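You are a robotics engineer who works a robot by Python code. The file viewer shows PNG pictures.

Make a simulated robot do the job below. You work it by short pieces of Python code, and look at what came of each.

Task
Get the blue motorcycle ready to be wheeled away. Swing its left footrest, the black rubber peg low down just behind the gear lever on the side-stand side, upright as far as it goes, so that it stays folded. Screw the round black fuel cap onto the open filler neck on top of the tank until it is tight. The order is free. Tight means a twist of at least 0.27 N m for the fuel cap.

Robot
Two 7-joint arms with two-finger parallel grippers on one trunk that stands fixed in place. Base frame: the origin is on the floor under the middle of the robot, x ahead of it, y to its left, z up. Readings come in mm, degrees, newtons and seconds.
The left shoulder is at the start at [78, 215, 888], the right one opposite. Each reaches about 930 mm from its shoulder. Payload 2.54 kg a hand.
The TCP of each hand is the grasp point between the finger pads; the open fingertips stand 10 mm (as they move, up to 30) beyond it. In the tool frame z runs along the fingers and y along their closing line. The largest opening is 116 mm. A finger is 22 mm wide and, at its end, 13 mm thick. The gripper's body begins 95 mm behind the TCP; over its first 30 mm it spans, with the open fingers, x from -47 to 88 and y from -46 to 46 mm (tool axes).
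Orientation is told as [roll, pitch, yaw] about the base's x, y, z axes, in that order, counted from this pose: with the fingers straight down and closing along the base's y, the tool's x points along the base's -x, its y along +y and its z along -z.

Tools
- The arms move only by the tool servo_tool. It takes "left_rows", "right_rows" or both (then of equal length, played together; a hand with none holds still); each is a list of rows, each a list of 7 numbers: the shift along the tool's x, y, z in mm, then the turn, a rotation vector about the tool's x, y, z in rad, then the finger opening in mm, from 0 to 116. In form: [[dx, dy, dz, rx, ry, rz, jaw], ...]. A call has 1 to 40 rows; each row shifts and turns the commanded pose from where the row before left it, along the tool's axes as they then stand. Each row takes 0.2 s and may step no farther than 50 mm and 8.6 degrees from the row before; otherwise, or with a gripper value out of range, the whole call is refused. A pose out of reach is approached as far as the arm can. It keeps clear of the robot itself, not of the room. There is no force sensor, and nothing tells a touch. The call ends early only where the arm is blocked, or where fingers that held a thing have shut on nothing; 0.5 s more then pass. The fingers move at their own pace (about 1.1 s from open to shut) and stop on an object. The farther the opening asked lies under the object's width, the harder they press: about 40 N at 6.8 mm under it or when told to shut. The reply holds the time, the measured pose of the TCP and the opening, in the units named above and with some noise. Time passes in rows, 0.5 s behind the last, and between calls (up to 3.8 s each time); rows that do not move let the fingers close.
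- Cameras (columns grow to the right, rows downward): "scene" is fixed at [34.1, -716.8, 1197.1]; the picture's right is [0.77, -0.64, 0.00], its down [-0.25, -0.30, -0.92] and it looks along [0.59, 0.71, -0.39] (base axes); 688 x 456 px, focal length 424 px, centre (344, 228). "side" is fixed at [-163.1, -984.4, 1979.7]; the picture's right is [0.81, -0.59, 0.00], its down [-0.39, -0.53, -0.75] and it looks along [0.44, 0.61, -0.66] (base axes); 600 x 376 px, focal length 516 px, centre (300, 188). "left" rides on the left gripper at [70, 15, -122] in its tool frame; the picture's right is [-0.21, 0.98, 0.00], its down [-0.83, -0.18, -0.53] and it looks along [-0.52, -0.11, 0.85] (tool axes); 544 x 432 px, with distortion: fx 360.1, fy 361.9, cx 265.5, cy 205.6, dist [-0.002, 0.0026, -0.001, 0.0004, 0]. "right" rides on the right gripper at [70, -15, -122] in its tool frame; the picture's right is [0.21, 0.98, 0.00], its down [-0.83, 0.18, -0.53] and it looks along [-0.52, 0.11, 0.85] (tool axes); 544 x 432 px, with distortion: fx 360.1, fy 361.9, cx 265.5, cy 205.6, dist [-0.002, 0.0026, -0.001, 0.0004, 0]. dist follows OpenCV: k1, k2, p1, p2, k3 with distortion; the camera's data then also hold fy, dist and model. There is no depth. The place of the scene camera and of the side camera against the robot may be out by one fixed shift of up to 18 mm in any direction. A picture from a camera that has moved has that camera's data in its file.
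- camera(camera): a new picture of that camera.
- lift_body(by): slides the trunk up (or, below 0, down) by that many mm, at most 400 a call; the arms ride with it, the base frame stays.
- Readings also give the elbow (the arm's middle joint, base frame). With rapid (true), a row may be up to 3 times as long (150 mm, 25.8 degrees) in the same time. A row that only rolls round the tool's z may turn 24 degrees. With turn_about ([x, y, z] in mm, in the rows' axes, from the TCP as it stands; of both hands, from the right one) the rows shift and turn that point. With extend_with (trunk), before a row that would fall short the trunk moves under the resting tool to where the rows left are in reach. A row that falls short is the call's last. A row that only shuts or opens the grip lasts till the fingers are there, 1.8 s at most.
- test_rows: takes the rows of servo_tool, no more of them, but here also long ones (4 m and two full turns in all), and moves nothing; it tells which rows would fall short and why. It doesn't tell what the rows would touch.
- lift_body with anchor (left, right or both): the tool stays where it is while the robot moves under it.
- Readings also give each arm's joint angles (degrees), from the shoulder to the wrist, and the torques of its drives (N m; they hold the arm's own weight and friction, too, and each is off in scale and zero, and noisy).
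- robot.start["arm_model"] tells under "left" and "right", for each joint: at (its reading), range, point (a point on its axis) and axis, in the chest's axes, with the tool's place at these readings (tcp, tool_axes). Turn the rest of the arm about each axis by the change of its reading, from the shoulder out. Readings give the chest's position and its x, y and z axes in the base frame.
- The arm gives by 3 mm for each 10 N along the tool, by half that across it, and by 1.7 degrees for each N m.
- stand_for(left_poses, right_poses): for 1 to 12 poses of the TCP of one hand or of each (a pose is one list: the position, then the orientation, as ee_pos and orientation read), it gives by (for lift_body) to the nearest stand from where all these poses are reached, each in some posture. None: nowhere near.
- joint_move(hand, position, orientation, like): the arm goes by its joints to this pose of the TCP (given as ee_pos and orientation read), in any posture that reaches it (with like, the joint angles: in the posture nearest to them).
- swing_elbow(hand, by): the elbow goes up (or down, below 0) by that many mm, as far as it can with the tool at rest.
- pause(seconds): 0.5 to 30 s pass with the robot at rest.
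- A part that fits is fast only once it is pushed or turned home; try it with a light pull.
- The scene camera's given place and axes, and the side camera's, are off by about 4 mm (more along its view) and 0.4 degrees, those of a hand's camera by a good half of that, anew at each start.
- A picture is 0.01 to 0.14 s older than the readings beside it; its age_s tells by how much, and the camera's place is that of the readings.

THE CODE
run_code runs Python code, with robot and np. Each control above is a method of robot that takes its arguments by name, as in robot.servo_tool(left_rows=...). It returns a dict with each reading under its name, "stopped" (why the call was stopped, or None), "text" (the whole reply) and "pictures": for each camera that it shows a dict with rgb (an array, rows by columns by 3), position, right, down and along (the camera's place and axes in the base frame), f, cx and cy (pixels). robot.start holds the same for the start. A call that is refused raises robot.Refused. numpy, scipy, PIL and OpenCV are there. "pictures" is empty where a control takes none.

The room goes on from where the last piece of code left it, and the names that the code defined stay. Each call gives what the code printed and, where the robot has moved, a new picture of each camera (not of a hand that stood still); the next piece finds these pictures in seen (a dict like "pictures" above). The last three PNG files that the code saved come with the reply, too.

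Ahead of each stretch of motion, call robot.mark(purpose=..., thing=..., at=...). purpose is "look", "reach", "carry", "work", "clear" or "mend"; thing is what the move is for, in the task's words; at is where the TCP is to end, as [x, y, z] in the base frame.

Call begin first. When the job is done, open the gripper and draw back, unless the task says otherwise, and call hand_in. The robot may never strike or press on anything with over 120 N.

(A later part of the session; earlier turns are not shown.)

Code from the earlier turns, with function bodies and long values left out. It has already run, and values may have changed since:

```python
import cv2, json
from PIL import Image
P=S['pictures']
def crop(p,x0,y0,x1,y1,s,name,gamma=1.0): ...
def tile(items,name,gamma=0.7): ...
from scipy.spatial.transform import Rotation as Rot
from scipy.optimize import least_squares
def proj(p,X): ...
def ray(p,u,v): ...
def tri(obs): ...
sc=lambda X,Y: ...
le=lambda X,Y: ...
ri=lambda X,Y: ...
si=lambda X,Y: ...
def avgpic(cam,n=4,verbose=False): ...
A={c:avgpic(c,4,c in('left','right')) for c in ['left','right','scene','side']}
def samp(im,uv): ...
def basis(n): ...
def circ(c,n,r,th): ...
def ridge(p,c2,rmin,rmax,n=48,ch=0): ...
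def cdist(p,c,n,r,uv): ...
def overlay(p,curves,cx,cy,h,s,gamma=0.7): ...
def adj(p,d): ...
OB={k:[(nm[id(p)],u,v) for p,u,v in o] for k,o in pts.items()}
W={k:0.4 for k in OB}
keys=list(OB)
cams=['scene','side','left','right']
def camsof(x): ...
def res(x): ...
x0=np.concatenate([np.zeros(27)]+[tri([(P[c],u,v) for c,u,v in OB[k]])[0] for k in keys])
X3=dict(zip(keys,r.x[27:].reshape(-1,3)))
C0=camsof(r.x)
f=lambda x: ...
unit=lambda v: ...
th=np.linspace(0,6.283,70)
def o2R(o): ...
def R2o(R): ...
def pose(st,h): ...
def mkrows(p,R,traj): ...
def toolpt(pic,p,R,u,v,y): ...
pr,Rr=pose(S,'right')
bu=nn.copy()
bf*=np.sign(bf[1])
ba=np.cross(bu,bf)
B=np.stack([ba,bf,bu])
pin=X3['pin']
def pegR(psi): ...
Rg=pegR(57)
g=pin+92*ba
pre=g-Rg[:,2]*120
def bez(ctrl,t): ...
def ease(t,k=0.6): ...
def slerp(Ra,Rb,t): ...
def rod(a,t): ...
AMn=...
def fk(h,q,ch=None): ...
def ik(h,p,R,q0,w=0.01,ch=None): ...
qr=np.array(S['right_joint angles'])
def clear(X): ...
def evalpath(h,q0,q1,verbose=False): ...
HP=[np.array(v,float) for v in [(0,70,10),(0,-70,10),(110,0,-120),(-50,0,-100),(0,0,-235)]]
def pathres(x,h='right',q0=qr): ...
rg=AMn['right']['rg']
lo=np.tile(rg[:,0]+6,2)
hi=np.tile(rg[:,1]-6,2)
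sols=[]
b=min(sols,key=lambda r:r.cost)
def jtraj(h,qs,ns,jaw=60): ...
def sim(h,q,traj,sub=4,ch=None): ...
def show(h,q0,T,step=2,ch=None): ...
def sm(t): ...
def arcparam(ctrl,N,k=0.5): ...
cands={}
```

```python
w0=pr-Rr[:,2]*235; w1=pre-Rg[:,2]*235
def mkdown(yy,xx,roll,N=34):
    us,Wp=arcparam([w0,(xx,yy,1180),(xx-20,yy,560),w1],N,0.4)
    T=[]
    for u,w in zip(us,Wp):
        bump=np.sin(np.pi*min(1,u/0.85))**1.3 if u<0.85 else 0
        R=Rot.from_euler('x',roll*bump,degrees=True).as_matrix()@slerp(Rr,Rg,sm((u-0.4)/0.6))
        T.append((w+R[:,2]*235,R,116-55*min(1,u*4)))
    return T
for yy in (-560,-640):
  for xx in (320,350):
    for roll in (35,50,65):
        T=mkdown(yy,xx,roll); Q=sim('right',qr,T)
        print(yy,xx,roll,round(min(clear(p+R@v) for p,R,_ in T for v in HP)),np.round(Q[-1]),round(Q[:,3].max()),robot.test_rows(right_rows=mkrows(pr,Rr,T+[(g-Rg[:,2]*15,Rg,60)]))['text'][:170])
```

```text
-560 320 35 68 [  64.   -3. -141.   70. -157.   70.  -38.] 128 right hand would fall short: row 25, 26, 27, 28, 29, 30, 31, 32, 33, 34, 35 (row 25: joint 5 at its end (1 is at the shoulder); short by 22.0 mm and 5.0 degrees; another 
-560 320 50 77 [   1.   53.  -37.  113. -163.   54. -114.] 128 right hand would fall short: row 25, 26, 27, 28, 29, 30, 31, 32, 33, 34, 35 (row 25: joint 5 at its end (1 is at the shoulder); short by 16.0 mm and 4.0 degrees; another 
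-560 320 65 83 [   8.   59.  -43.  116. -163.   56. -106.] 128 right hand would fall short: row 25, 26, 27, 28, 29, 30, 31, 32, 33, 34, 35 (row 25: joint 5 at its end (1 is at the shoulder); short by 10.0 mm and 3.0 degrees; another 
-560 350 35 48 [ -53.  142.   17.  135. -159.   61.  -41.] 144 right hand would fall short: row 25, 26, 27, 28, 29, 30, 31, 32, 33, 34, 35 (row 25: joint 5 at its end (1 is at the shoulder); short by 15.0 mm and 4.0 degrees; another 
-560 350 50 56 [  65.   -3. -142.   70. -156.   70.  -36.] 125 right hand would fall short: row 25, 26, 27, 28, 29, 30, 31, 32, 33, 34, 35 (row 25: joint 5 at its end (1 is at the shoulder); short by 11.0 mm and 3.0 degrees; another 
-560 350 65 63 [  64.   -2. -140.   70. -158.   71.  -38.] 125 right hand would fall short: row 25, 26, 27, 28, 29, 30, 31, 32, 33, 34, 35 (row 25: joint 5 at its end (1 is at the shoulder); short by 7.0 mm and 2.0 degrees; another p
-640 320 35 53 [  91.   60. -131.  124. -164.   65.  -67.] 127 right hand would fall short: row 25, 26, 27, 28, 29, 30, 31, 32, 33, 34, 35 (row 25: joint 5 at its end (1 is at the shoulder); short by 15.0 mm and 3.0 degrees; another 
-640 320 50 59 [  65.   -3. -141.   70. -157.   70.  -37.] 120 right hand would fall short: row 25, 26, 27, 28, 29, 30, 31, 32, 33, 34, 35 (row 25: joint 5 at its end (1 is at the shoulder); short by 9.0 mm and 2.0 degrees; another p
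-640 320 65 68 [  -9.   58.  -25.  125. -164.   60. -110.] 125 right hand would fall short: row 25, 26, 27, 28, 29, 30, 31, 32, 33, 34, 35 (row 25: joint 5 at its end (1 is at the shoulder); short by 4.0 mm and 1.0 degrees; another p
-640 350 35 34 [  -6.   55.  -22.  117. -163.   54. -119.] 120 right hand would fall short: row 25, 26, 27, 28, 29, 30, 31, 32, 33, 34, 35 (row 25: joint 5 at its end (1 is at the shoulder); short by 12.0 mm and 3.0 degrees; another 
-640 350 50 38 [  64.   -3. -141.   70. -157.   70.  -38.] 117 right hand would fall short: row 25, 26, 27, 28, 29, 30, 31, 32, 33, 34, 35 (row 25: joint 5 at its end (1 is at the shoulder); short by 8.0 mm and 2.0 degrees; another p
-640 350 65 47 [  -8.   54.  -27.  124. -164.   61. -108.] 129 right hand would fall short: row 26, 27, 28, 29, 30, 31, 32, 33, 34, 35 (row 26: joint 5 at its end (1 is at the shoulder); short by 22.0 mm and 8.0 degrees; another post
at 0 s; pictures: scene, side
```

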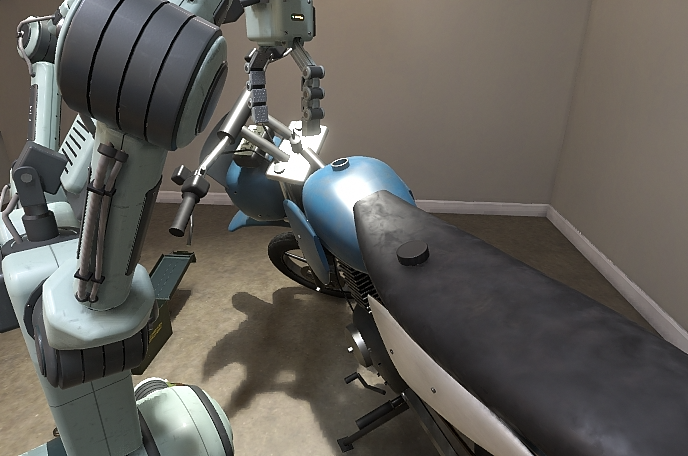

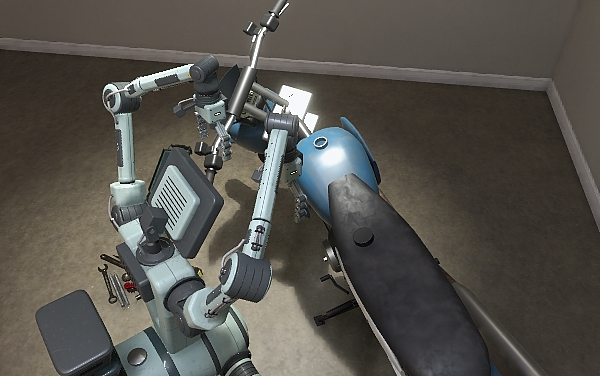

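```python
def jb(x,t): return bez([qr]+list(x.reshape(-1,7)),t)
def pathres2(x,h='right'):
    r=[];Ps=[];Rs=[];Qs=[]
    for t in np.linspace(0,1,13):
        q=jb(x,t); p,R,J,_=fk(h,q); Ps.append(p);Rs.append(R);Qs.append(q)
        W_=[p+R@v for v in HP]
        r.append(max(0,95-min(clear(w) for w in W_[:4]))*3)
        r.append(max(0,130-clear(W_[4]))*3)
        r.append(max(0,170-clear(J[3]))*3)
        r.append(max(0,270-min(w[0]+max(0,-w[1]-220)*0.7 for w in W_))*3)
        r.append(max(0,J[3][1]+240-max(0,J[3][0]-200))*3)
        r+=list(np.maximum(0,np.maximum(q-rg[:,1]+10,rg[:,0]+10-q))*(10 if t>0.1 else 0))
    r+=list((np.diff(Ps,axis=0)).ravel()*0.5)
    for a,b in zip(Rs,Rs[1:]): r+=list(Rot.from_matrix(a.T@b).as_rotvec()*200)
    r+=list(np.diff(Qs,axis=0).ravel()*1.0)
    r+=list((Ps[-1]-pre)*10)+list(Rot.from_matrix(Rs[-1].T@Rg).as_rotvec()*6000)
    return np.array(r)
def fold(n=6,R=Rg): return [(pin+92*(np.cos(a)*ba+np.sin(a)*bu)-R[:,2]*15,R,60) for a in np.radians(np.linspace(0,100,n))]
sol2=[]
for c in [[[0,100,20,120,-30,100,-120],[20,55,-50,130,-60,100,-100],[50,20,-100,100,-80,60,-70],[60,0,-135,68,-155,70,-50]],
          [[0,100,20,120,-20,100,-120],[0,55,-20,130,40,80,-100],[10,20,-50,100,100,40,-90],[24,10,-70,68,150,70,-83]],
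          [[0,100,20,120,-30,100,-100],[0,55,-20,130,-30,60,-30],[10,20,-50,100,-30,0,30],[30,10,-80,68,-20,-70,100]]]:
    r=least_squares(pathres2,np.ravel(c).astype(float),max_nfev=40); sol2.append(r)
    T=[(*fk('right',jb(r.x,t))[:2],60) for t in np.arange(1,35)/34]
    print(round(r.cost),np.round(r.x[-7:])); show('right',qr,T,3)
    print(robot.test_rows(right_rows=mkrows(pr,Rr,T+fold()))['text'][:200])
```

```text
27744 [  64.   -2. -139.   70. -158.   71.  -39.]
3 [ 335. -260. 1016.] [ 0.    0.13 -0.99] q [  -4.  125.   49.  106.  -34.  108. -137.] el [ 105. -494. 1098.] wr [ 334. -292. 1249.] err 0 cl 170
6 [ 321. -307.  905.] [-0.02  0.18 -0.98] q [  -1.  104.   42.  121.  -46.  108. -134.] el [  95. -552.  985.] wr [ 324. -350. 1136.] err 0 cl 120
9 [ 320. -309.  798.] [-0.04  0.18 -0.98] q [  -6.   91.   35.  132.  -60.  105. -132.] el [  96. -565.  901.] wr [ 329. -352. 1028.] err 0 cl 86
12 [ 338. -274.  715.] [-0.02  0.15 -0.99] q [ -16.   98.   26.  138.  -71.   85. -130.] el [ 112. -560.  939.] wr [ 343. -310.  947.] err 0 cl 94
15 [ 369. -221.  655.] [ 0.03  0.11 -0.99] q [ -36.  120.   30.  138.  -80.   59. -117.] el [ 200. -514. 1025.] wr [ 361. -246.  889.] err 0 cl 104
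18 [ 404. -162.  604.] [ 0.1   0.05 -0.99] q [-52. 140.  36. 134. -92.  48. -93.] el [ 304. -432. 1046.] wr [ 379. -173.  837.] err 0 cl 111
21 [ 434. -106.  545.] [ 0.17 -0.02 -0.98] q [ -64.  146.   43.  129. -104.   54.  -78.] el [ 352. -400. 1007.] wr [ 389. -132.  801.] err 40 cl 111
24 [456. -60. 474.] [ 0.25 -0.11 -0.96] q [ -64.  146.   40.  130. -111.   57.  -70.] el [ 351. -401. 1006.] wr [ 385. -141.  789.] err 138 cl 103
27 [472. -31. 398.] [ 0.34 -0.18 -0.92] q [ -64.  146.   36.  131. -121.   60.  -62.] el [ 351. -402. 1004.] wr [ 375. -155.  772.] err 229 cl 96
30 [493. -21. 332.] [ 0.47 -0.22 -0.85] q [ -64.  146.   31.  131. -135.   62.  -53.] el [ 351. -403. 1003.] wr [ 367. -173.  753.] err 301 cl 85
33 [542. -28. 299.] [ 0.65 -0.2  -0.73] q [ -64.  146.   26.  130. -152.   64.  -43.] el [ 351. -405. 1002.] wr [ 369. -193.  736.] err 340 cl 58
right hand would fall short: row 21, 22, 23, 24, 25, 26, 27, 28, 29, 30, 31, 32, 33, 34, 35, 36, 37, 38, 39, 40 (row 21: joint 1, 2 at its end (1 is at the shoulder); short by 24.0 mm and 2.0 degrees;
74811 [ 18.   7. -61.  70. 146.  65. -90.]
3 [ 352. -181. 1051.] [-0.14  0.34 -0.93] q [  -8.  136.   46.   96.  -16.  102. -117.] el [ 128. -447. 1146.] wr [ 385. -261. 1270.] err 0 cl 215
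6 [ 345. -171.  990.] [-0.21  0.63 -0.75] q [  -7.  123.   36.  109.  -10.   87. -102.] el [ 119. -501. 1087.] wr [ 395. -319. 1166.] err 0 cl 181
9 [ 338. -171.  935.] [-0.15  0.87 -0.47] q [  1. 102.  22. 122. -12.  73. -85.] el [  96. -556.  967.] wr [ 374. -375. 1046.] err 0 cl 119
12 [ 336. -172.  895.] [ 0.01  0.99 -0.14] q [ -7.  65.  30. 131. -31.  69. -55.] el [  79. -536.  746.] wr [ 334. -405.  929.] err 0 cl 104
15 [ 345. -173.  864.] [0.19 0.97 0.18] q [-22.  47.  32. 136. -33.  60. -49.] el [   8. -478.  667.] wr [ 301. -400.  821.] err 0 cl 92
18 [ 371. -175.  821.] [0.37 0.82 0.44] q [-28.  34.  20. 134. -30.  51. -49.] el [ -40. -415.  625.] wr [ 284. -367.  718.] err 0 cl 86
21 [ 411. -167.  750.] [0.57 0.58 0.58] q [-29.  20.   6. 126. -26.  45. -49.] el [ -62. -335.  589.] wr [ 277. -304.  614.] err 0 cl 101
24 [ 456. -138.  650.] [0.79 0.29 0.55] q [-28.   2.  -3. 113. -20.  41. -50.] el [ -66. -228.  568.] wr [ 271. -206.  521.] err 0 cl 117
27 [495. -96. 533.] [ 0.95 -0.02  0.31] q [-26. -18.  -4.  97. -13.  35. -52.] el [ -47. -108.  579.] wr [272. -90. 460.] err 0 cl 115
30 [520. -57. 413.] [ 0.96 -0.25 -0.1 ] q [-19. -23. -10.  82.  37.  31. -84.] el [ -5. -77. 577.] wr [294.   3. 436.] err 0 cl 138
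33 [548. -36. 317.] [ 0.8  -0.28 -0.52] q [  -7.  -23.  -12.   72.   93.   36. -111.] el [ 61. -77. 566.] wr [359.  30. 440.] err 0 cl 160
right hand would fall short: row 25, 26, 27, 28, 29, 30, 31, 32, 33, 34, 35, 36, 37, 38, 39, 40 (row 25: the arm would meet the robot's body; short by 5.0 mm and 1.0 degrees; another posture of the ar
79752 [ 17.   6. -59.  70. -35. -65.  89.]
3 [ 365. -153. 1025.] [-0.04  0.29 -0.96] q [  -7.  139.   46.  102.  -20.   93. -113.] el [ 127. -435. 1157.] wr [ 374. -220. 1250.] err 0 cl 196
6 [ 352. -170.  961.] [-0.09  0.55 -0.83] q [ -3. 124.  34. 114. -17.  82. -96.] el [ 106. -499. 1092.] wr [ 374. -298. 1157.] err 0 cl 156
9 [ 340. -194.  892.] [-0.07  0.76 -0.65] q [ 10. 100.  14. 125. -26.  76. -75.] el [  86. -559.  957.] wr [ 358. -373. 1043.] err 0 cl 104
12 [ 338. -197.  825.] [ 0.04  0.91 -0.41] q [ -5.  59.  31. 132. -48.  83. -43.] el [  80. -521.  716.] wr [ 328. -411.  921.] err 0 cl 102
15 [ 355. -179.  770.] [ 0.25  0.96 -0.16] q [-21.  42.  32. 135. -56.  71. -35.] el [   3. -457.  645.] wr [ 298. -404.  807.] err 0 cl 105
18 [ 395. -156.  719.] [0.5  0.86 0.03] q [-28.  30.  20. 135. -65.  53. -25.] el [ -47. -396.  615.] wr [ 277. -359.  712.] err 0 cl 89
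21 [ 444. -133.  658.] [0.75 0.66 0.09] q [-29.  20.   5. 131. -76.  32.  -9.] el [ -65. -338.  592.] wr [ 269. -288.  636.] err 0 cl 105
24 [ 482. -107.  582.] [0.91 0.41 0.03] q [-28.  11.  -9. 123. -93.  11.  18.] el [ -64. -281.  574.] wr [ 268. -204.  575.] err 0 cl 97
27 [501. -77. 497.] [ 0.98  0.18 -0.11] q [ -28.  -13.   -7.  111. -106.    9.   37.] el [ -64. -134.  578.] wr [ 272. -119.  522.] err 0 cl 99
30 [515. -56. 405.] [ 0.95 -0.03 -0.3 ] q [-23. -23.  -6.  96. -96.  -6.  44.] el [-30. -79. 584.] wr [291. -49. 475.] err 0 cl 127
33 [550. -44. 321.] [ 0.82 -0.19 -0.54] q [ -9. -22.  -8.  77. -77. -28.  57.] el [ 48. -79. 566.] wr [357.   1. 447.] err 0 cl 150
right hand would fall short: row 26, 27, 28, 29, 30, 31, 32, 33, 34, 35, 36, 37, 38, 39, 40 (row 26: the arm would meet the robot's body; short by 29.0 mm and 9.0 degrees; another posture of the arm r
at 0 s; pictures: scene, side
```

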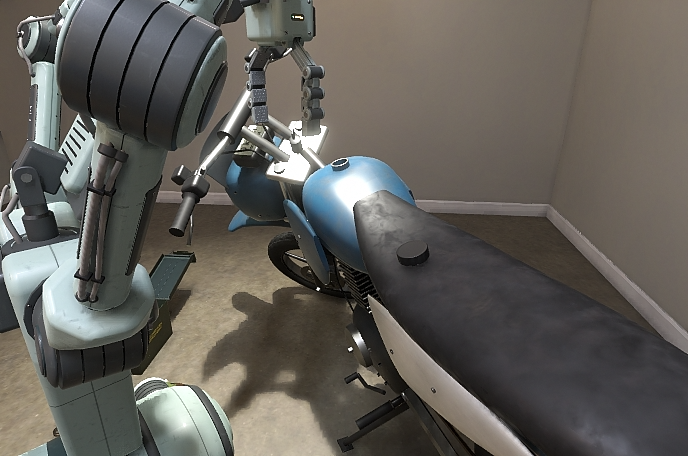

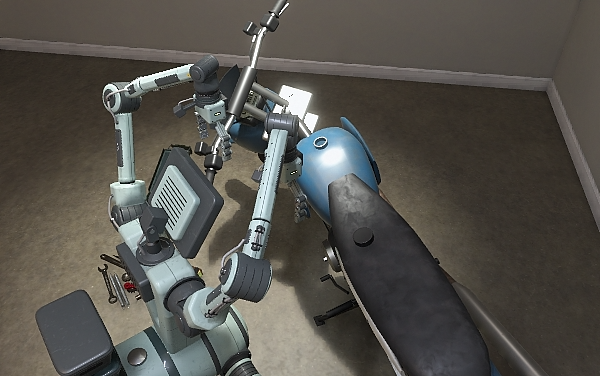

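```python
def mkdown(yy,xx,roll,ue,u0,y2,N=34,Rg=Rg,pre=pre):
    w1=pre-Rg[:,2]*235
    us,Wp=arcparam([w0,(xx,yy,1180),(xx-20,y2,560),w1],N,0.5)
    T=[]
    for u,w in zip(us,Wp):
        bump=np.sin(np.pi*min(1,u/ue))**1.3 if u<ue else 0
        R=Rot.from_euler('x',roll*bump,degrees=True).as_matrix()@slerp(Rr,Rg,np.clip((u-u0)/(1-u0),0,1)**1.5)
        T.append((w+R[:,2]*235,R,116-55*min(1,u*4)))
    return T
import itertools
out=[]
for a in itertools.product((-520,-580),(310,),(30,50),(0.85,1.0),(0.5,0.65),(-480,-560)):
    T=mkdown(*a); Q=sim('right',qr,T+fold())
    err=max(np.linalg.norm(fk('right',q)[0]-t[0]) for q,t in zip(Q,T+fold()))
    print(a,round(err),round(min(clear(p+R@v) for p,R,_ in T for v in HP)),np.round(Q[33]),np.round(Q[-1]),round(Q[:,4].min()),robot.test_rows(right_rows=mkrows(pr,Rr,T+fold()))['text'][:150] if err<10 else '')
```

```text
(-520, 310, 30, 0.85, 0.5, -480) 0 84 [  60.    2. -132.   70. -164.   72.  -44.] [  68.    3. -129.   54. -155.   53.  -58.] -164 every row is in reach
(-520, 310, 30, 0.85, 0.5, -560) 0 77 [  60.    2. -132.   70. -164.   72.  -44.] [  68.    3. -129.   54. -155.   53.  -58.] -164 every row is in reach
(-520, 310, 30, 0.85, 0.65, -480) 0 84 [  60.    2. -132.   70. -164.   72.  -44.] [  68.    3. -129.   54. -155.   53.  -58.] -164 every row is in reach
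(-520, 310, 30, 0.85, 0.65, -560) 0 77 [  60.    2. -132.   70. -164.   72.  -44.] [  68.    3. -129.   54. -155.   53.  -58.] -164 every row is in reach
(-520, 310, 30, 1.0, 0.5, -480) 26 82 [  64.   -2. -139.   70. -158.   71.  -39.] [  71.    1. -137.   54. -150.   52.  -53.] -164 
(-520, 310, 30, 1.0, 0.5, -560) 107 75 [  65.   -4. -143.   70. -155.   70.  -36.] [  72.   -1. -141.   54. -147.   51.  -51.] -163 
(-520, 310, 30, 1.0, 0.65, -480) 0 82 [  60.    2. -132.   70. -164.   72.  -44.] [  68.    3. -129.   54. -155.   53.  -58.] -164 every row is in reach
(-520, 310, 30, 1.0, 0.65, -560) 0 75 [  60.    2. -132.   70. -164.   72.  -44.] [  68.    3. -129.   54. -155.   53.  -58.] -164 every row is in reach
(-520, 310, 50, 0.85, 0.5, -480) 0 95 [  60.    2. -132.   70. -164.   72.  -44.] [  68.    3. -129.   54. -155.   53.  -58.] -164 every row is in reach
(-520, 310, 50, 0.85, 0.5, -560) 0 88 [  60.    2. -132.   70. -164.   72.  -44.] [  68.    3. -129.   54. -155.   53.  -58.] -164 every row is in reach
(-520, 310, 50, 0.85, 0.65, -480) 0 95 [  60.    2. -132.   70. -164.   72.  -44.] [  68.    3. -129.   54. -155.   53.  -58.] -164 every row is in reach
(-520, 310, 50, 0.85, 0.65, -560) 0 88 [  60.    2. -132.   70. -164.   72.  -44.] [  68.    3. -129.   54. -155.   53.  -58.] -164 every row is in reach
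(-520, 310, 50, 1.0, 0.5, -480) 161 94 [  66.   -4. -144.   70. -155.   69.  -35.] [  72.   -1. -142.   54. -147.   50.  -50.] -164 
(-520, 310, 50, 1.0, 0.5, -560) 291 88 [  10.   47.  -51.   98. -160.   48. -107.] [  10.   47.  -51.   98. -160.   48. -107.] -160 
(-520, 310, 50, 1.0, 0.65, -480) 84 94 [  65.   -3. -142.   70. -156.   70.  -36.] [  72.   -0. -140.   54. -148.   51.  -51.] -164 
(-520, 310, 50, 1.0, 0.65, -560) 157 88 [  62.   -0. -136.   70. -161.   71.  -41.] [  69.    2. -134.   54. -152.   52.  -55.] -163 
(-580, 310, 30, 0.85, 0.5, -480) 0 77 [  60.    2. -132.   70. -164.   72.  -44.] [  68.    3. -129.   54. -155.   53.  -58.] -164 every row is in reach
(-580, 310, 30, 0.85, 0.5, -560) 0 70 [  60.    2. -132.   70. -164.   72.  -44.] [  68.    3. -129.   54. -155.   53.  -58.] -164 every row is in reach
(-580, 310, 30, 0.85, 0.65, -480) 0 77 [  60.    2. -132.   70. -164.   72.  -44.] [  68.    3. -129.   54. -155.   53.  -58.] -164 every row is in reach
(-580, 310, 30, 0.85, 0.65, -560) 0 70 [  60.    2. -132.   70. -164.   72.  -44.] [  68.    3. -129.   54. -155.   53.  -58.] -164 every row is in reach
(-580, 310, 30, 1.0, 0.5, -480) 358 75 [  63.   -1. -138.   70. -160.   71.  -40.] [  70.    1. -135.   54. -151.   52.  -54.] -163 
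(-580, 310, 30, 1.0, 0.5, -560) 407 68 [  65.   -3. -142.   70. -156.   70.  -37.] [  72.   -0. -140.   54. -148.   51.  -51.] -164 
(-580, 310, 30, 1.0, 0.65, -480) 0 75 [  60.    2. -132.   70. -164.   72.  -44.] [  68.    3. -129.   54. -155.   53.  -58.] -164 every row is in reach
(-580, 310, 30, 1.0, 0.65, -560) 0 68 [  60.    2. -132.   70. -164.   72.  -44.] [  68.    3. -129.   54. -155.   53.  -58.] -164 every row is in reach
(-580, 310, 50, 0.85, 0.5, -480) 0 88 [  60.    2. -132.   70. -164.   72.  -44.] [  68.    3. -129.   54. -155.   53.  -58.] -164 every row is in reach
(-580, 310, 50, 0.85, 0.5, -560) 0 80 [  60.    2. -132.   70. -164.   72.  -44.] [  68.    3. -129.   54. -155.   53.  -58.] -164 every row is in reach
(-580, 310, 50, 0.85, 0.65, -480) 0 88 [  60.    2. -132.   70. -164.   72.  -44.] [  68.    3. -129.   54. -155.   53.  -58.] -164 every row is in reach
(-580, 310, 50, 0.85, 0.65, -560) 0 80 [  60.    2. -132.   70. -164.   72.  -44.] [  68.    3. -129.   54. -155.   53.  -58.] -164 every row is in reach
(-580, 310, 50, 1.0, 0.5, -480) 310 86 [  14.   52.  -53.   93. -150.   42. -119.] [  14.   52.  -53.   93. -150.   42. -119.] -161 
(-580, 310, 50, 1.0, 0.5, -560) 585 79 [  63.   -1. -138.   70. -159.   71.  -40.] [  70.    1. -135.   54. -151.   52.  -54.] -163 
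(-580, 310, 50, 1.0, 0.65, -480) 87 86 [  61.    1. -133.   70. -163.   72.  -43.] [  68.    3. -130.   54. -154.   53.  -57.] -164 
(-580, 310, 50, 1.0, 0.65, -560) 64 79 [  63.   -1. -137.   70. -160.   71.  -40.] [  70.    2. -134.   54. -151.   52.  -55.] -163
at 0 s; pictures: scene, side
```

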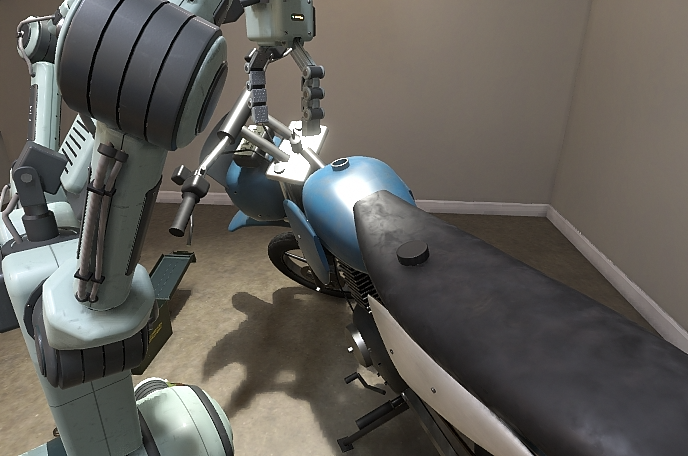

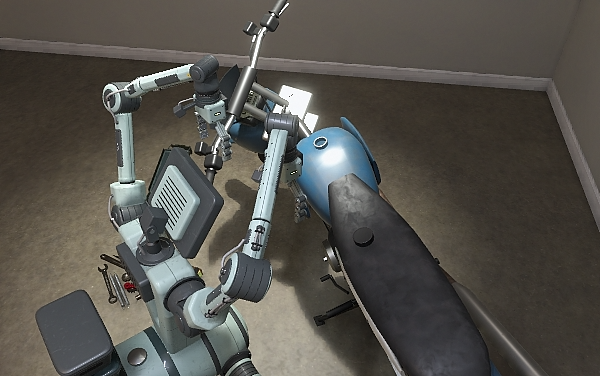

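```python
T=mkdown(-520,310,40,0.85,0.6,-480,N=38)
show('right',qr,T+fold(),2)
rows=mkrows(pr,Rr,T); r_=np.array(rows); print(np.linalg.norm(r_[:,:3],axis=1).max(),np.degrees(np.linalg.norm(r_[:,3:6],axis=1)).max())
Q=sim('right',qr,T+fold()); print([ (round(clear(fk('right',q)[2][3])),round(clear(fk('right',q)[2][5]))) for q in Q]); print(np.abs(np.diff(Q,axis=0)).max(0))
print(robot.test_rows(right_rows=rows)['text'])
def full(p,curves,s=2,gamma=0.7):
    im=((p['rgb'].astype(np.float32)/255)**gamma*255).astype(np.uint8); im=np.ascontiguousarray(cv2.resize(im,None,fx=s,fy=s,interpolation=cv2.INTER_CUBIC))
    cols=[(255,0,0),(0,255,0),(255,255,0),(0,255,255),(255,0,255)]
    for j,X in enumerate(curves):
        for u,v in proj(p,np.array(X)):
            if abs(u)<3000 and abs(v)<3000: cv2.circle(im,(int(u*s),int(v*s)),1,cols[j%5],-1)
    return im
Image.fromarray(full(C0['side'],[[pin+650*bu+f*bf for f in range(-900,300,10)],[t[0] for t in T],[t[0]-t[1][:,2]*235 for t in T]])).save('a.png')
```

```text
2 [ 352. -219. 1085.] [-0.    0.04 -1.  ] q [  -7.  140.   52.   91.  -30.  113. -136.] el [ 123. -426. 1164.] wr [ 352. -228. 1320.] err 0 cl 230
4 [ 347. -237. 1061.] [ 0.    0.11 -0.99] q [  -5.  134.   51.   97.  -31.  110. -136.] el [ 115. -458. 1138.] wr [ 346. -264. 1294.] err 0 cl 205
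6 [ 341. -251. 1029.] [-0.    0.21 -0.98] q [  -4.  125.   49.  103.  -31.  107. -135.] el [ 107. -493. 1100.] wr [ 340. -301. 1258.] err 0 cl 176
8 [ 334. -260.  989.] [ 0.    0.33 -0.95] q [  -3.  115.   47.  110.  -33.  103. -133.] el [ 101. -525. 1051.] wr [ 334. -337. 1212.] err 0 cl 148
10 [ 329. -264.  944.] [ 0.    0.44 -0.9 ] q [  -2.  104.   44.  117.  -35.   99. -132.] el [  97. -551.  987.] wr [ 329. -367. 1155.] err 0 cl 132
12 [ 324. -263.  891.] [ 0.    0.54 -0.84] q [  -3.   91.   41.  123.  -41.   97. -131.] el [  95. -565.  909.] wr [ 324. -389. 1090.] err 0 cl 134
14 [ 321. -260.  831.] [-0.    0.61 -0.8 ] q [  -6.   78.   40.  129.  -49.   97. -131.] el [  88. -560.  826.] wr [ 321. -402. 1018.] err 0 cl 96
16 [ 319. -254.  762.] [-0.    0.64 -0.77] q [ -12.   66.   37.  133.  -59.   97. -136.] el [  67. -541.  758.] wr [ 319. -404.  943.] err 0 cl 97
18 [ 319. -247.  685.] [-0.    0.63 -0.77] q [ -19.   59.   31.  135.  -72.   95. -143.] el [  38. -520.  718.] wr [ 319. -396.  866.] err 0 cl 116
20 [ 321. -238.  601.] [-0.    0.59 -0.81] q [ -23.   55.   20.  134.  -86.   89. -149.] el [  20. -507.  703.] wr [ 321. -376.  791.] err 0 cl 139
22 [ 326. -228.  517.] [-0.    0.5  -0.87] q [ -21.   54.    5.  130. -102.   83. -151.] el [  23. -498.  688.] wr [ 326. -346.  721.] err 0 cl 165
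24 [ 345. -219.  439.] [ 0.05  0.37 -0.93] q [ -15.   48.  -10.  125. -122.   79. -148.] el [  35. -474.  655.] wr [ 332. -307.  657.] err 0 cl 189
26 [ 376. -210.  374.] [ 0.15  0.22 -0.96] q [ -10.   40.  -21.  118. -142.   76. -144.] el [  49. -436.  617.] wr [ 340. -260.  601.] err 0 cl 193
28 [ 412. -196.  329.] [ 0.27  0.06 -0.96] q [  -6.   32.  -28.  110. -162.   73. -139.] el [  64. -392.  586.] wr [ 349. -210.  555.] err 0 cl 192
30 [ 451. -174.  303.] [ 0.39 -0.07 -0.92] q [  39.   43.  -93.  102. -164.   64.  -90.] el [ 249. -438.  677.] wr [ 359. -157.  519.] err 0 cl 187
32 [ 488. -134.  290.] [ 0.5  -0.12 -0.86] q [  59.   28. -121.   93. -164.   63.  -63.] el [ 345. -363.  714.] wr [ 370. -106.  491.] err 0 cl 183
34 [521. -95. 288.] [ 0.6  -0.16 -0.78] q [  62.   16. -129.   85. -164.   66.  -51.] el [ 373. -297.  715.] wr [379. -58. 472.] err 0 cl 178
36 [548. -62. 293.] [ 0.68 -0.19 -0.7 ] q [  61.    8. -131.   77. -164.   69.  -46.] el [ 378. -248.  708.] wr [388. -17. 459.] err 0 cl 165
38 [569. -36. 302.] [ 0.74 -0.23 -0.63] q [  60.    2. -132.   70. -164.   72.  -44.] el [ 376. -211.  702.] wr [395.  17. 450.] err 0 cl 152
40 [643. -58. 268.] [ 0.74 -0.23 -0.63] q [  56.   -2. -132.   48. -162.   56.  -49.] el [ 361. -189.  681.] wr [469.  -5. 416.] err 0 cl 89
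42 [666. -65. 326.] [ 0.74 -0.23 -0.63] q [  65.    3. -131.   60. -159.   60.  -51.] el [ 389. -217.  726.] wr [491. -12. 474.] err 0 cl 49
44 [719. -81. 355.] [ 0.74 -0.23 -0.63] q [  68.    3. -129.   54. -155.   53.  -58.] el [ 398. -220.  744.] wr [545. -28. 503.] err 0 cl -13
42.59304676311445 5.6738742258462525
[(421, 476), (414, 466), (405, 454), (395, 440), (382, 423), (369, 404), (354, 382), (337, 358), (321, 332), (305, 304), (292, 275), (284, 244), (283, 213), (293, 183), (311, 156), (335, 133), (358, 119), (379, 116), (395, 126), (404, 139), (408, 152), (409, 165), (410, 177), (414, 190), (419, 201), (424, 212), (428, 222), (432, 232), (303, 241), (222, 248), (164, 255), (145, 262), (137, 267), (137, 272), (142, 276), (148, 280), (155, 283), (162, 285), (230, 228), (189, 223), (161, 207), (141, 182), (129, 152), (127, 120)]
[24.59 12.77 36.43 37.13 10.32 23.5  29.29]
every row is in reach
at 0 s; pictures: scene, side, a.png
```

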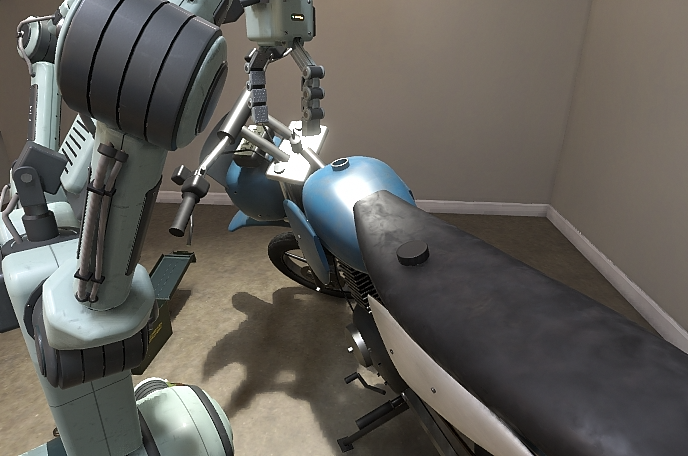

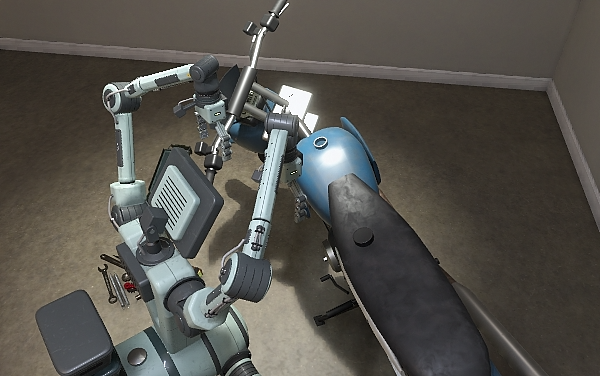

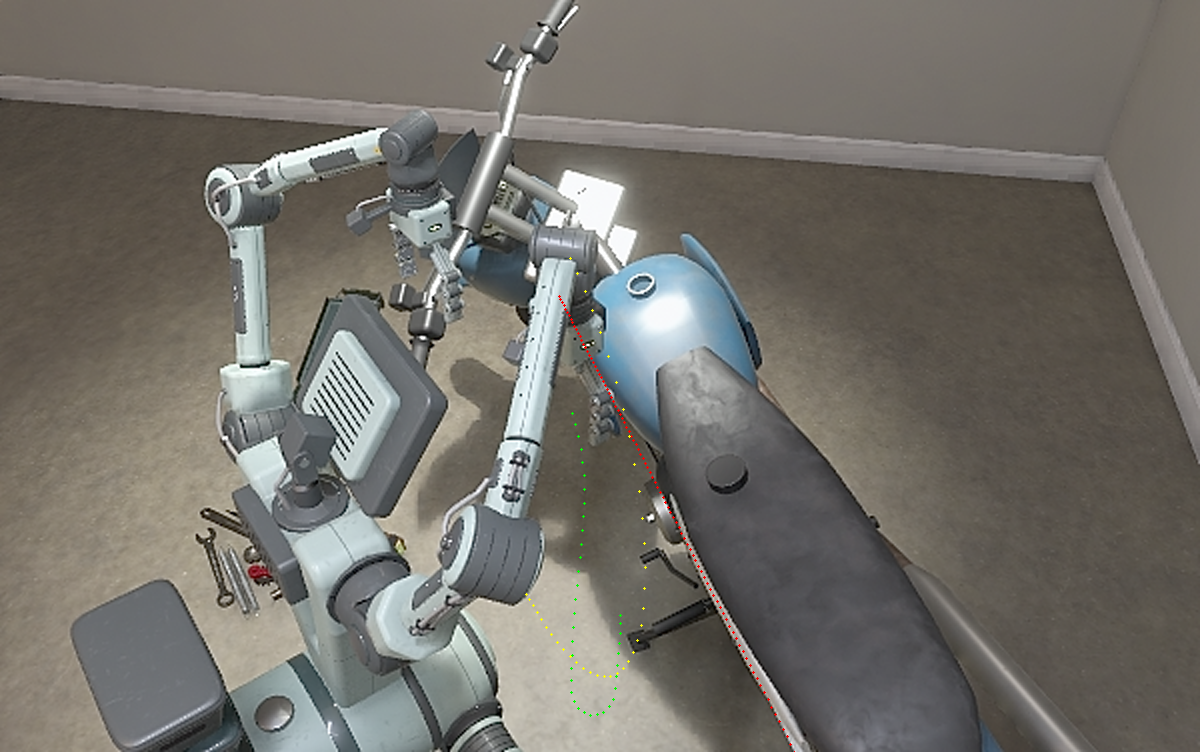

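```python
Td=[(pr,Rr,116)]+mkdown(-520,310,40,0.85,0.62,-480,N=400); Qd=sim('right',qr,Td,sub=1)
dp=np.linalg.norm(np.diff([t[0] for t in Td],axis=0),axis=1); dq=np.abs(np.diff(Qd,axis=0)).max(1)
s=np.r_[0,np.cumsum(np.maximum(34/400,dq/13))]; print(s[-1])
idx=np.searchsorted(s,np.linspace(0,s[-1],41)[1:]-1e-9); T=[Td[i] for i in idx]
rows=mkrows(pr,Rr,T); r_=np.array(rows); mx=(np.linalg.norm(r_[:,:3],axis=1).max(),np.degrees(np.linalg.norm(r_[:,3:6],axis=1)).max()); print(mx)
tt=robot.test_rows(right_rows=rows)['text']; print(tt)
if tt.startswith('every') and mx[0]<50 and mx[1]<8.6:
    robot.mark(purpose='reach',thing='left footrest',at=[float(a) for a in pre])
    st=robot.servo_tool(right_rows=rows); print(st['text'])
```

```text
37.72482197796246
(np.float64(47.65018180506587), np.float64(5.942465355219711))
every row is in reach
t: 8.5
left_ee_pos: [322.0, 87.0, 1122.9]
left_orientation: [0.1, -0.1, 0.0]
left_finger_gap: 115.8
left_joint angles: [163.4, 25.8, -106.3, 82.9, -25.6, 115.2, -117.4]
left_joint torques: [8.04, 0.1, 3.0, -4.88, -0.03, 0.03, -0.06]
left_elbow: [175.7, 350.0, 1194.5]
right_ee_pos: [571.4, -36.2, 302.9]
right_orientation: [0.0, -51.2, -17.2]
right_finger_gap: 60.2
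right_joint angles: [60.1, 1.5, -132.0, 69.5, -163.8, 72.3, -43.6]
right_joint torques: [14.97, -2.91, 5.48, 0.13, -0.83, 0.85, -0.13]
right_elbow: [374.8, -210.0, 702.2]
right joints allow a turn about the tool's z of: [210.0, -130.0]
trunk travel left (down, up): [-124.0, 165.0]
chest position: [48.5, -0.2, 887.9]
chest axes: [[1.0, 0.0, 0.0], [0.0, 1.0, 0.0], [0.0, 0.0, 1.0]]
at 8 s; pictures: scene, right, side
```

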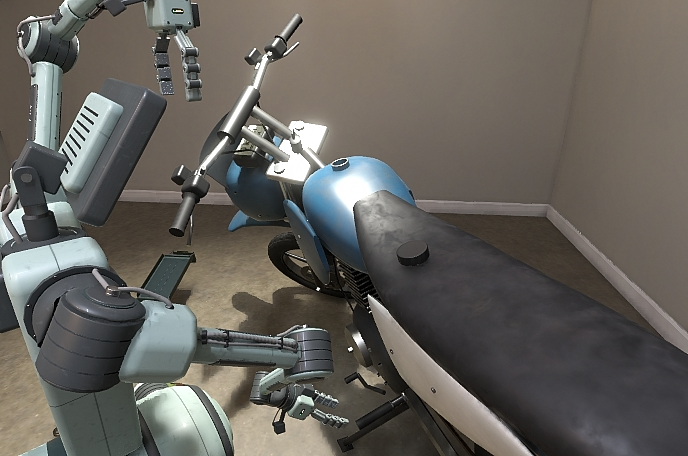

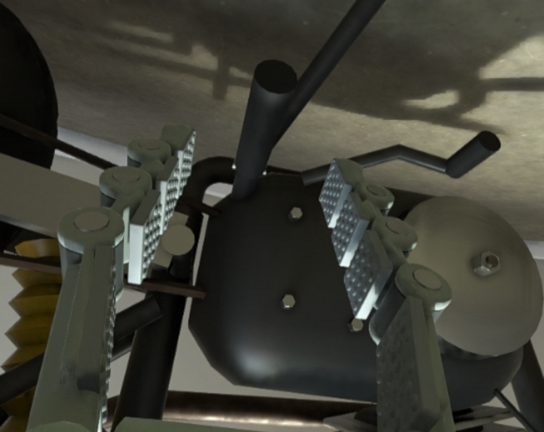

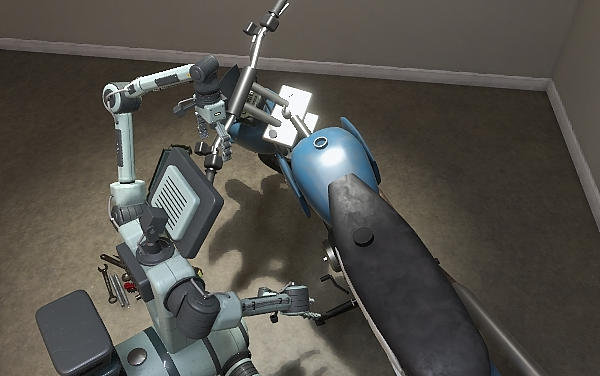

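```python
R1=avgpic('right',4); st1=st
p1,Rr1=pose(st1,'right')
print(R1['position'], Rr1.T@(R1['position']-p1), Rr.T@(P['right']['position']-pr))
print(Rr1.T@R1['along']*100, Rr.T@P['right']['along']*100)
Image.fromarray(full(R1,[[X3[k] for k in ['pegtip','pin','geartip','gearroot','gearknee','bolt']],circ(X3['pegtip'],ba,13,th),[pin+bf*f for f in range(-18,19,2)]],s=2.4,gamma=0.55)).save('a.png')
crop(R1,150,40,380,240,5,'b.png',0.5)
SC1=avgpic('scene',4); crop(SC1,250,360,420,456,7,'c.png',0.6)
```

```text
[434.9  -8.7 323.8] [  70.51  -14.09 -121.06] [  71.7  -15.8 -121.2]
[-51.97  11.73  84.62] [-52.02  11.48  84.64]
at 8 s; pictures: a.png, b.png, c.png
```

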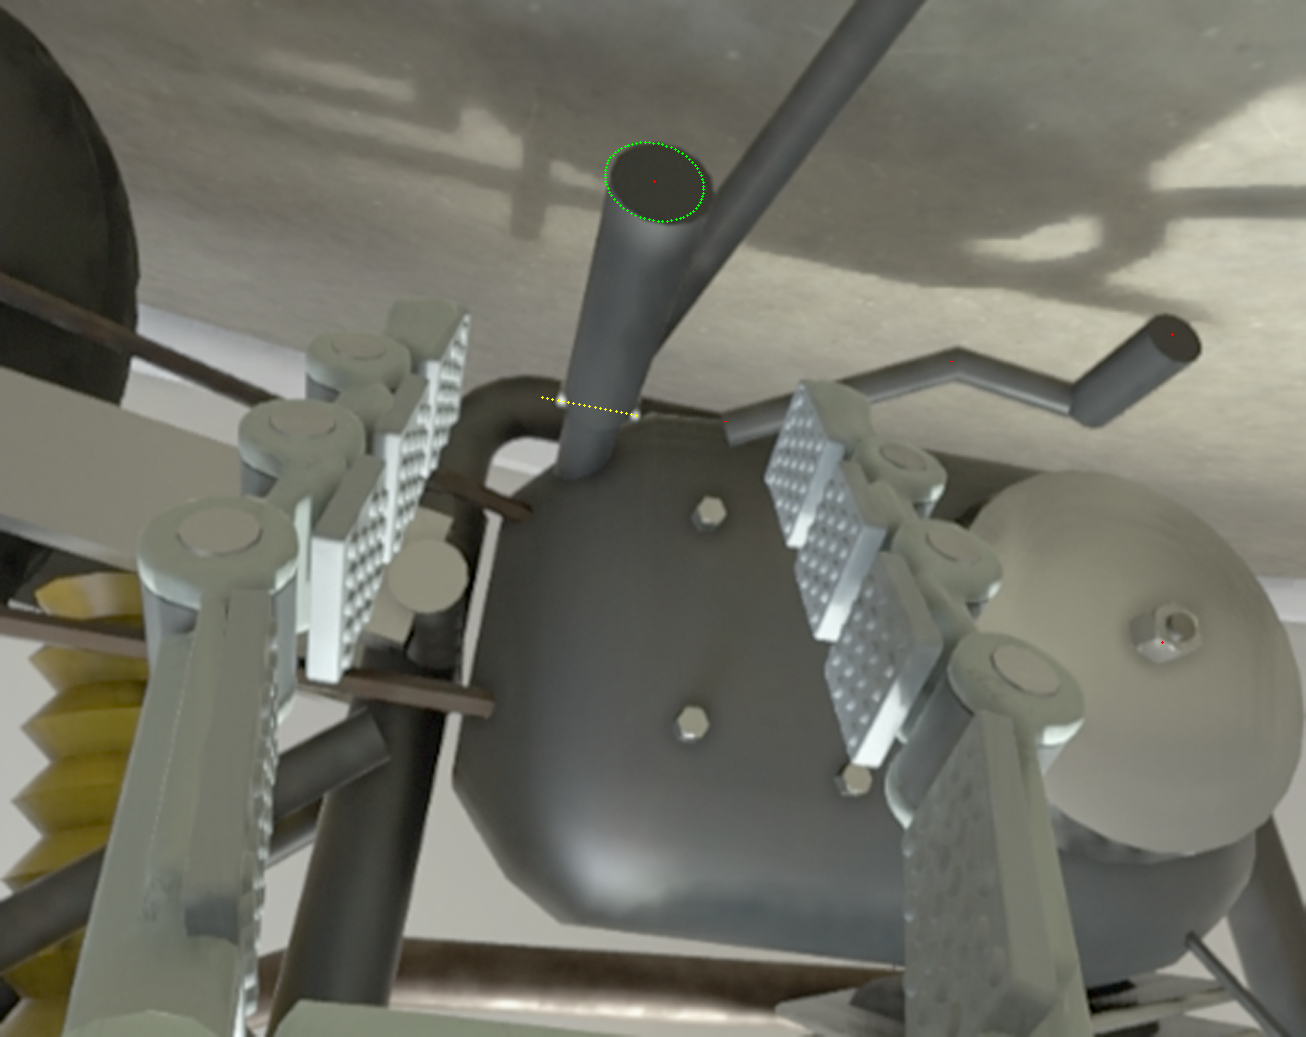

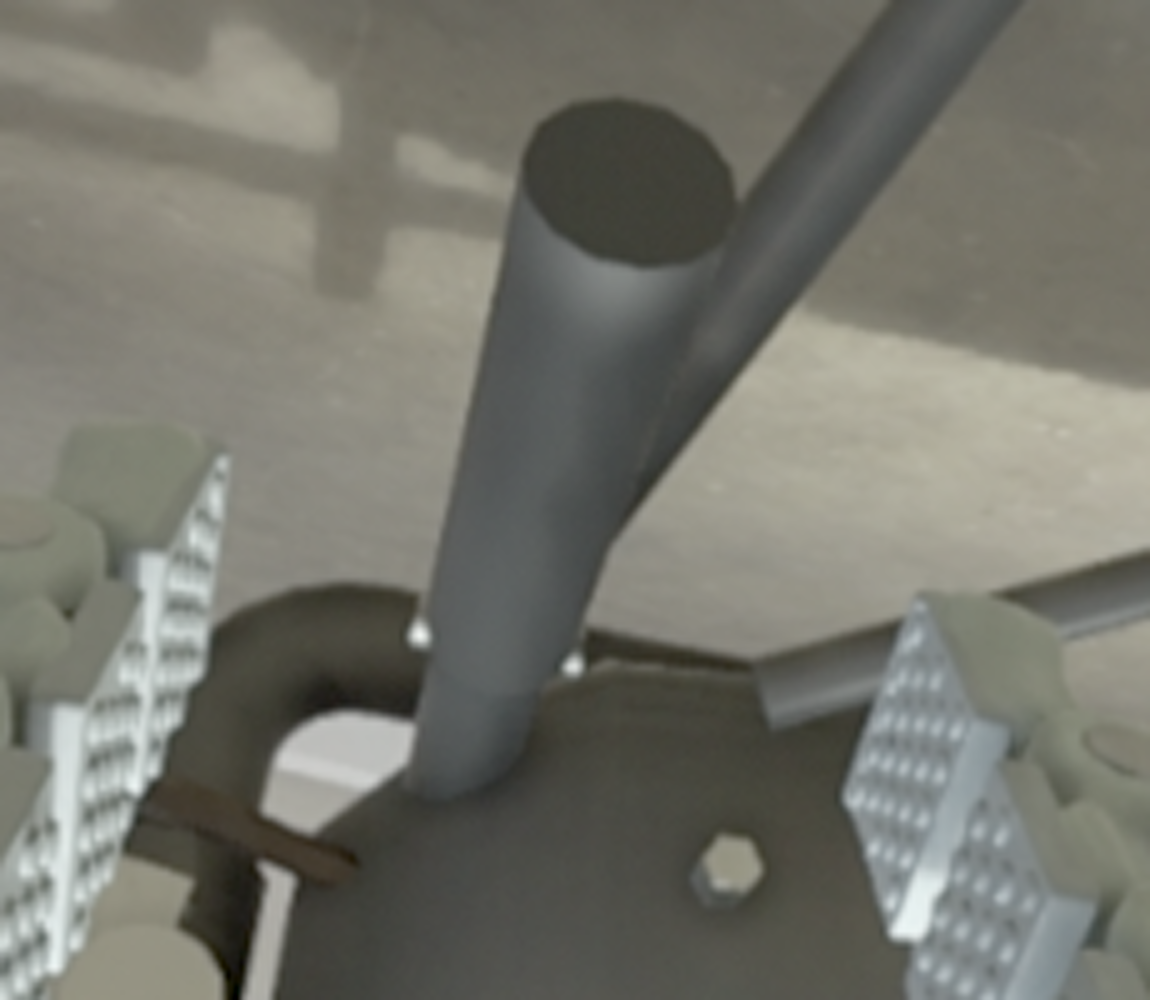

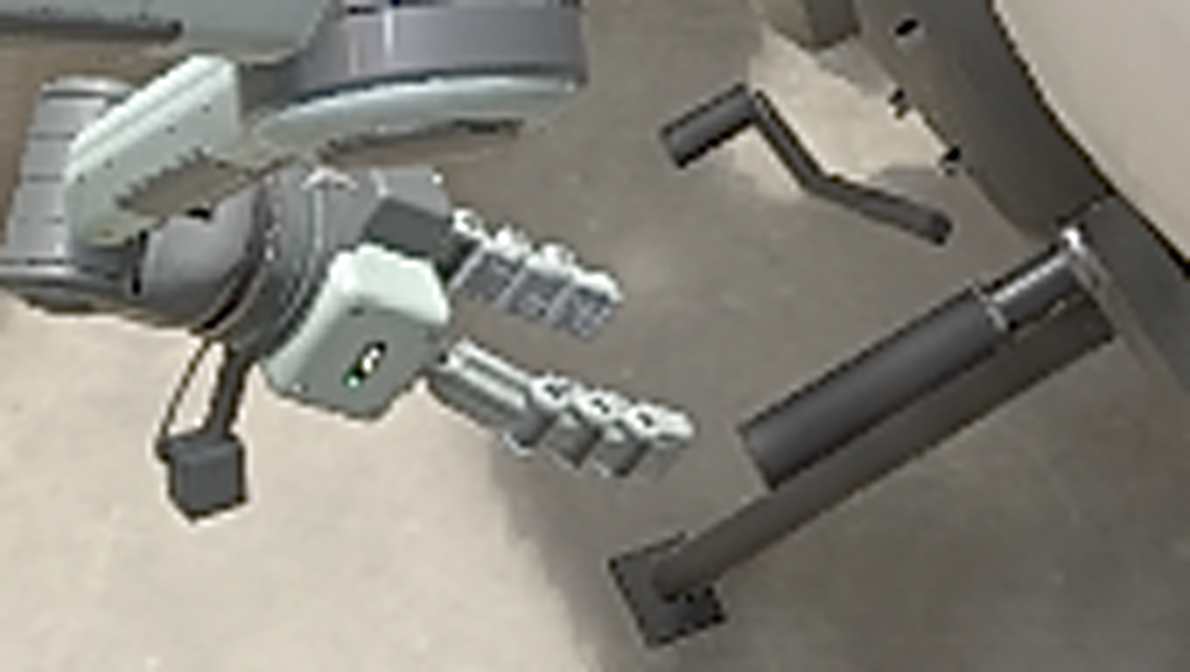

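```python
OB['pegtip'].append(('r1',150+630/5,40+183/5)); OB['pin'].append(('r1',150+496/5,40+648/5))
OB['geartip'].append(('r1',1175/2.4,339/2.4)); OB['gearroot'].append(('r1',150+766/5,40+696/5)); OB['gearknee'].append(('r1',958/2.4,361/2.4)); OB['bolt'].append(('r1',1168/2.4,632/2.4))
def camsof(x):
    C={c:adj(P[c],x[3+6*i:9+6*i]) for i,c in enumerate(cams)}
    for c in ['scene','side']: C[c]['position']=C[c]['position']+x[:3]
    C['r1']=adj(R1,x[21:27]); return C
def res(x):
    C=camsof(x); X=x[27:].reshape(-1,3); r=[x[:3]/8]
    for i in range(4): r+= [x[3+6*i:6+6*i]/(3 if i<2 else 1.5), x[6+6*i:9+6*i]/(0.3 if i<2 else 0.2)]
    for k,Xk in zip(keys,X):
        for c,u,v in OB[k]: r.append((proj(C[c],Xk)[0]-[u,v])/(W[k] if c!='r1' else 1.5))
    r.append([(X[keys.index('foot')][2]-5)/3])
    return np.concatenate(r)
r=least_squares(res,x0); print(r.cost,r.x[:3]); print(r.x[3:27].reshape(4,6)); xb=r.x
X3=dict(zip(keys,r.x[27:].reshape(-1,3))); C1=camsof(r.x)
for k in keys: print(k,X3[k],B@(X3[k]-X3['pin']))
for u,v,y in [(230,455,-30.1),(207,665,-30.1),(920,597,30.1),(843,800,30.1)]: print('R',toolpt(R1,p1,Rr1,150+u/5,40+v/5,y))
e=np.array([(523,175),(538,130),(575,105),(620,98),(680,120),(722,158),(736,205),(722,243),(680,264),(640,267),(580,243),(540,212)])/5+[150,40]
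rr=least_squares(lambda x:cdist(C1['r1'],X3['pegtip']+x[0]*bf+x[1]*bu,ba,x[2],e),[0,0,13]); print(rr.x)
print('bolts',tri([(C1['r1'],710/2.4,512/2.4),(C1['scene'],310+530/7,330+372/7),(C1['right'],230+388/7,100+570/7)]))
X,e=tri([(C1['r1'],692/2.4,722/2.4),(C1['left'],200+396/7,100+602/7)]); print(X,B@(X-X3['pin']),e)
X,e=tri([(C1['r1'],427/2.4,576/2.4),(C1['scene'],310+660/7,330+465/7),(C1['left'],200+155/7,100+622/7)]); print(X,B@(X-X3['pin']),e)
```

```text
33.902860787706196 [ 5.76  6.6  -5.93]
[[-0.01 -0.65  2.64  0.17  0.12 -0.29]
 [-0.06  1.27 -0.82 -0.09 -0.1   0.03]
 [-0.34  0.17 -1.1   0.08 -0.07  0.27]
 [-0.14  0.07  0.82 -0.16  0.47 -0.18]]
pegtip [643.05 -52.33 217.18] [112.51   1.18  -2.73]
pin [744.34 -84.36 254.37] [0. 0. 0.]
geartip [733.94 108.11 208.81] [ 76.76 181.11 -23.08]
gearroot [761.85 -35.81 251.71] [-1.69 51.54 -3.34]
gearknee [767.82  45.72 213.67] [ 27.15 131.29 -34.  ]
bolt [769.54 128.29 303.33] [ 20.88 210.78  58.2 ]
foot [692.81  59.09   4.35] [ 163.49  122.25 -209.92]
cap [ 625.95 -216.23  832.11] [-106.34 -160.62  572.79]
neck [738.72 146.75 919.51] [-135.39  219.48  655.26]
scr1 [ 604.3  -198.08  584.89] [  -5.6  -149.55  345.54]
scr2 [ 534.34 -365.45  641.08] [  -5.52 -330.03  404.61]
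seatL [668.83  11.95 849.04] [-87.41  70.17 596.7 ]
seatR [750.01 -11.79 879.93] [-177.39   71.08  600.09]
R [ 12.81 -30.1   20.13]
R [ -7.86 -30.1   22.19]
R [11.57 30.1  23.19]
R [-10.75  30.1   24.97]
[ 0.12 -0.25 13.32]
bolts (array([766.92, -37.41, 284.8 ]), array([ 0.15,  0.13,  0.56,  0.17,  0.04, -0.46]))
[729.04 -29.07 358.92] [ -2.91  48.44 108.93] [ 0.17  0.01 -0.6   0.11]
[ 735.59 -132.89  326.8 ] [-27.74 -48.98  67.16] [-0.15 -0.17 -0.59 -0.23  0.08  0.62]
at 8 s; pictures: none, as the robot has not moved
```

```python
pin=X3['pin']
def hit(p,u,v,ax,val):
    o=B@(p['position']-pin); d=B@ray(p,u,v); return o+d*(val-o[ax])/d[ax]
print('stub entry',hit(C1['r1'],150+440/5,40+798/5,2,10))
for X,Y in [(255,665),(290,632),(330,612),(450,610),(560,618)]:
    print([hit(C1['left'],200+X/7,100+Y/7,2,uu) for uu in (20,60,100)])
for X,Y in [(440,245),(490,310),(540,370),(600,440)]:
    print('sc',[hit(C1['scene'],310+X/7,330+Y/7,2,uu) for uu in (20,60,100)])
for X,Y in [(455,780),(490,560),(560,920),(620,875),(510,880)]: print('r1',hit(C1['r1'],X/2.4,Y/2.4,0,-50))
crop(A['left'],200,150,340,250,8,'a.png',0.45)
crop(A['right'],230,140,370,250,8,'b.png',0.45)
```

```text
stub entry [-45.83  -2.09  10.  ]
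[array([-52.2 ,  -8.69,  20.  ]), array([-43.08,  -7.04,  60.  ]), array([-33.96,  -5.39, 100.  ])]
[array([-36.47,   5.83,  20.  ]), array([-27.93,   6.95,  60.  ]), array([-19.39,   8.06, 100.  ])]
[array([-26.44,  22.79,  20.  ]), array([-18.27,  23.27,  60.  ]), array([-10.1 ,  23.76, 100.  ])]
[array([-22.09,  75.11,  20.  ]), array([-14.08,  73.67,  60.  ]), array([ -6.07,  72.22, 100.  ])]
[array([-22.45, 123.53,  20.  ]), array([-14.43, 120.29,  60.  ]), array([ -6.41, 117.06, 100.  ])]
sc [array([-16.87, 144.27,  20.  ]), array([ -9.19, 107.26,  60.  ]), array([ -1.52,  70.26, 100.  ])]
sc [array([-18.4 ,  98.15,  20.  ]), array([-10.66,  62.95,  60.  ]), array([ -2.93,  27.74, 100.  ])]
sc [array([-21.08,  56.88,  20.  ]), array([-13.24,  23.29,  60.  ]), array([ -5.4 , -10.29, 100.  ])]
sc [array([-24.6 ,  11.01,  20.  ]), array([-16.62, -20.78,  60.  ]), array([ -8.64, -52.58, 100.  ])]
r1 [-50.   -25.31 133.03]
r1 [-50.   -28.46  49.47]
r1 [-50.    19.06 173.22]
r1 [-50.    38.11 156.68]
r1 [-50.    -0.15 162.86]
at 8 s; pictures: a.png, b.png
```

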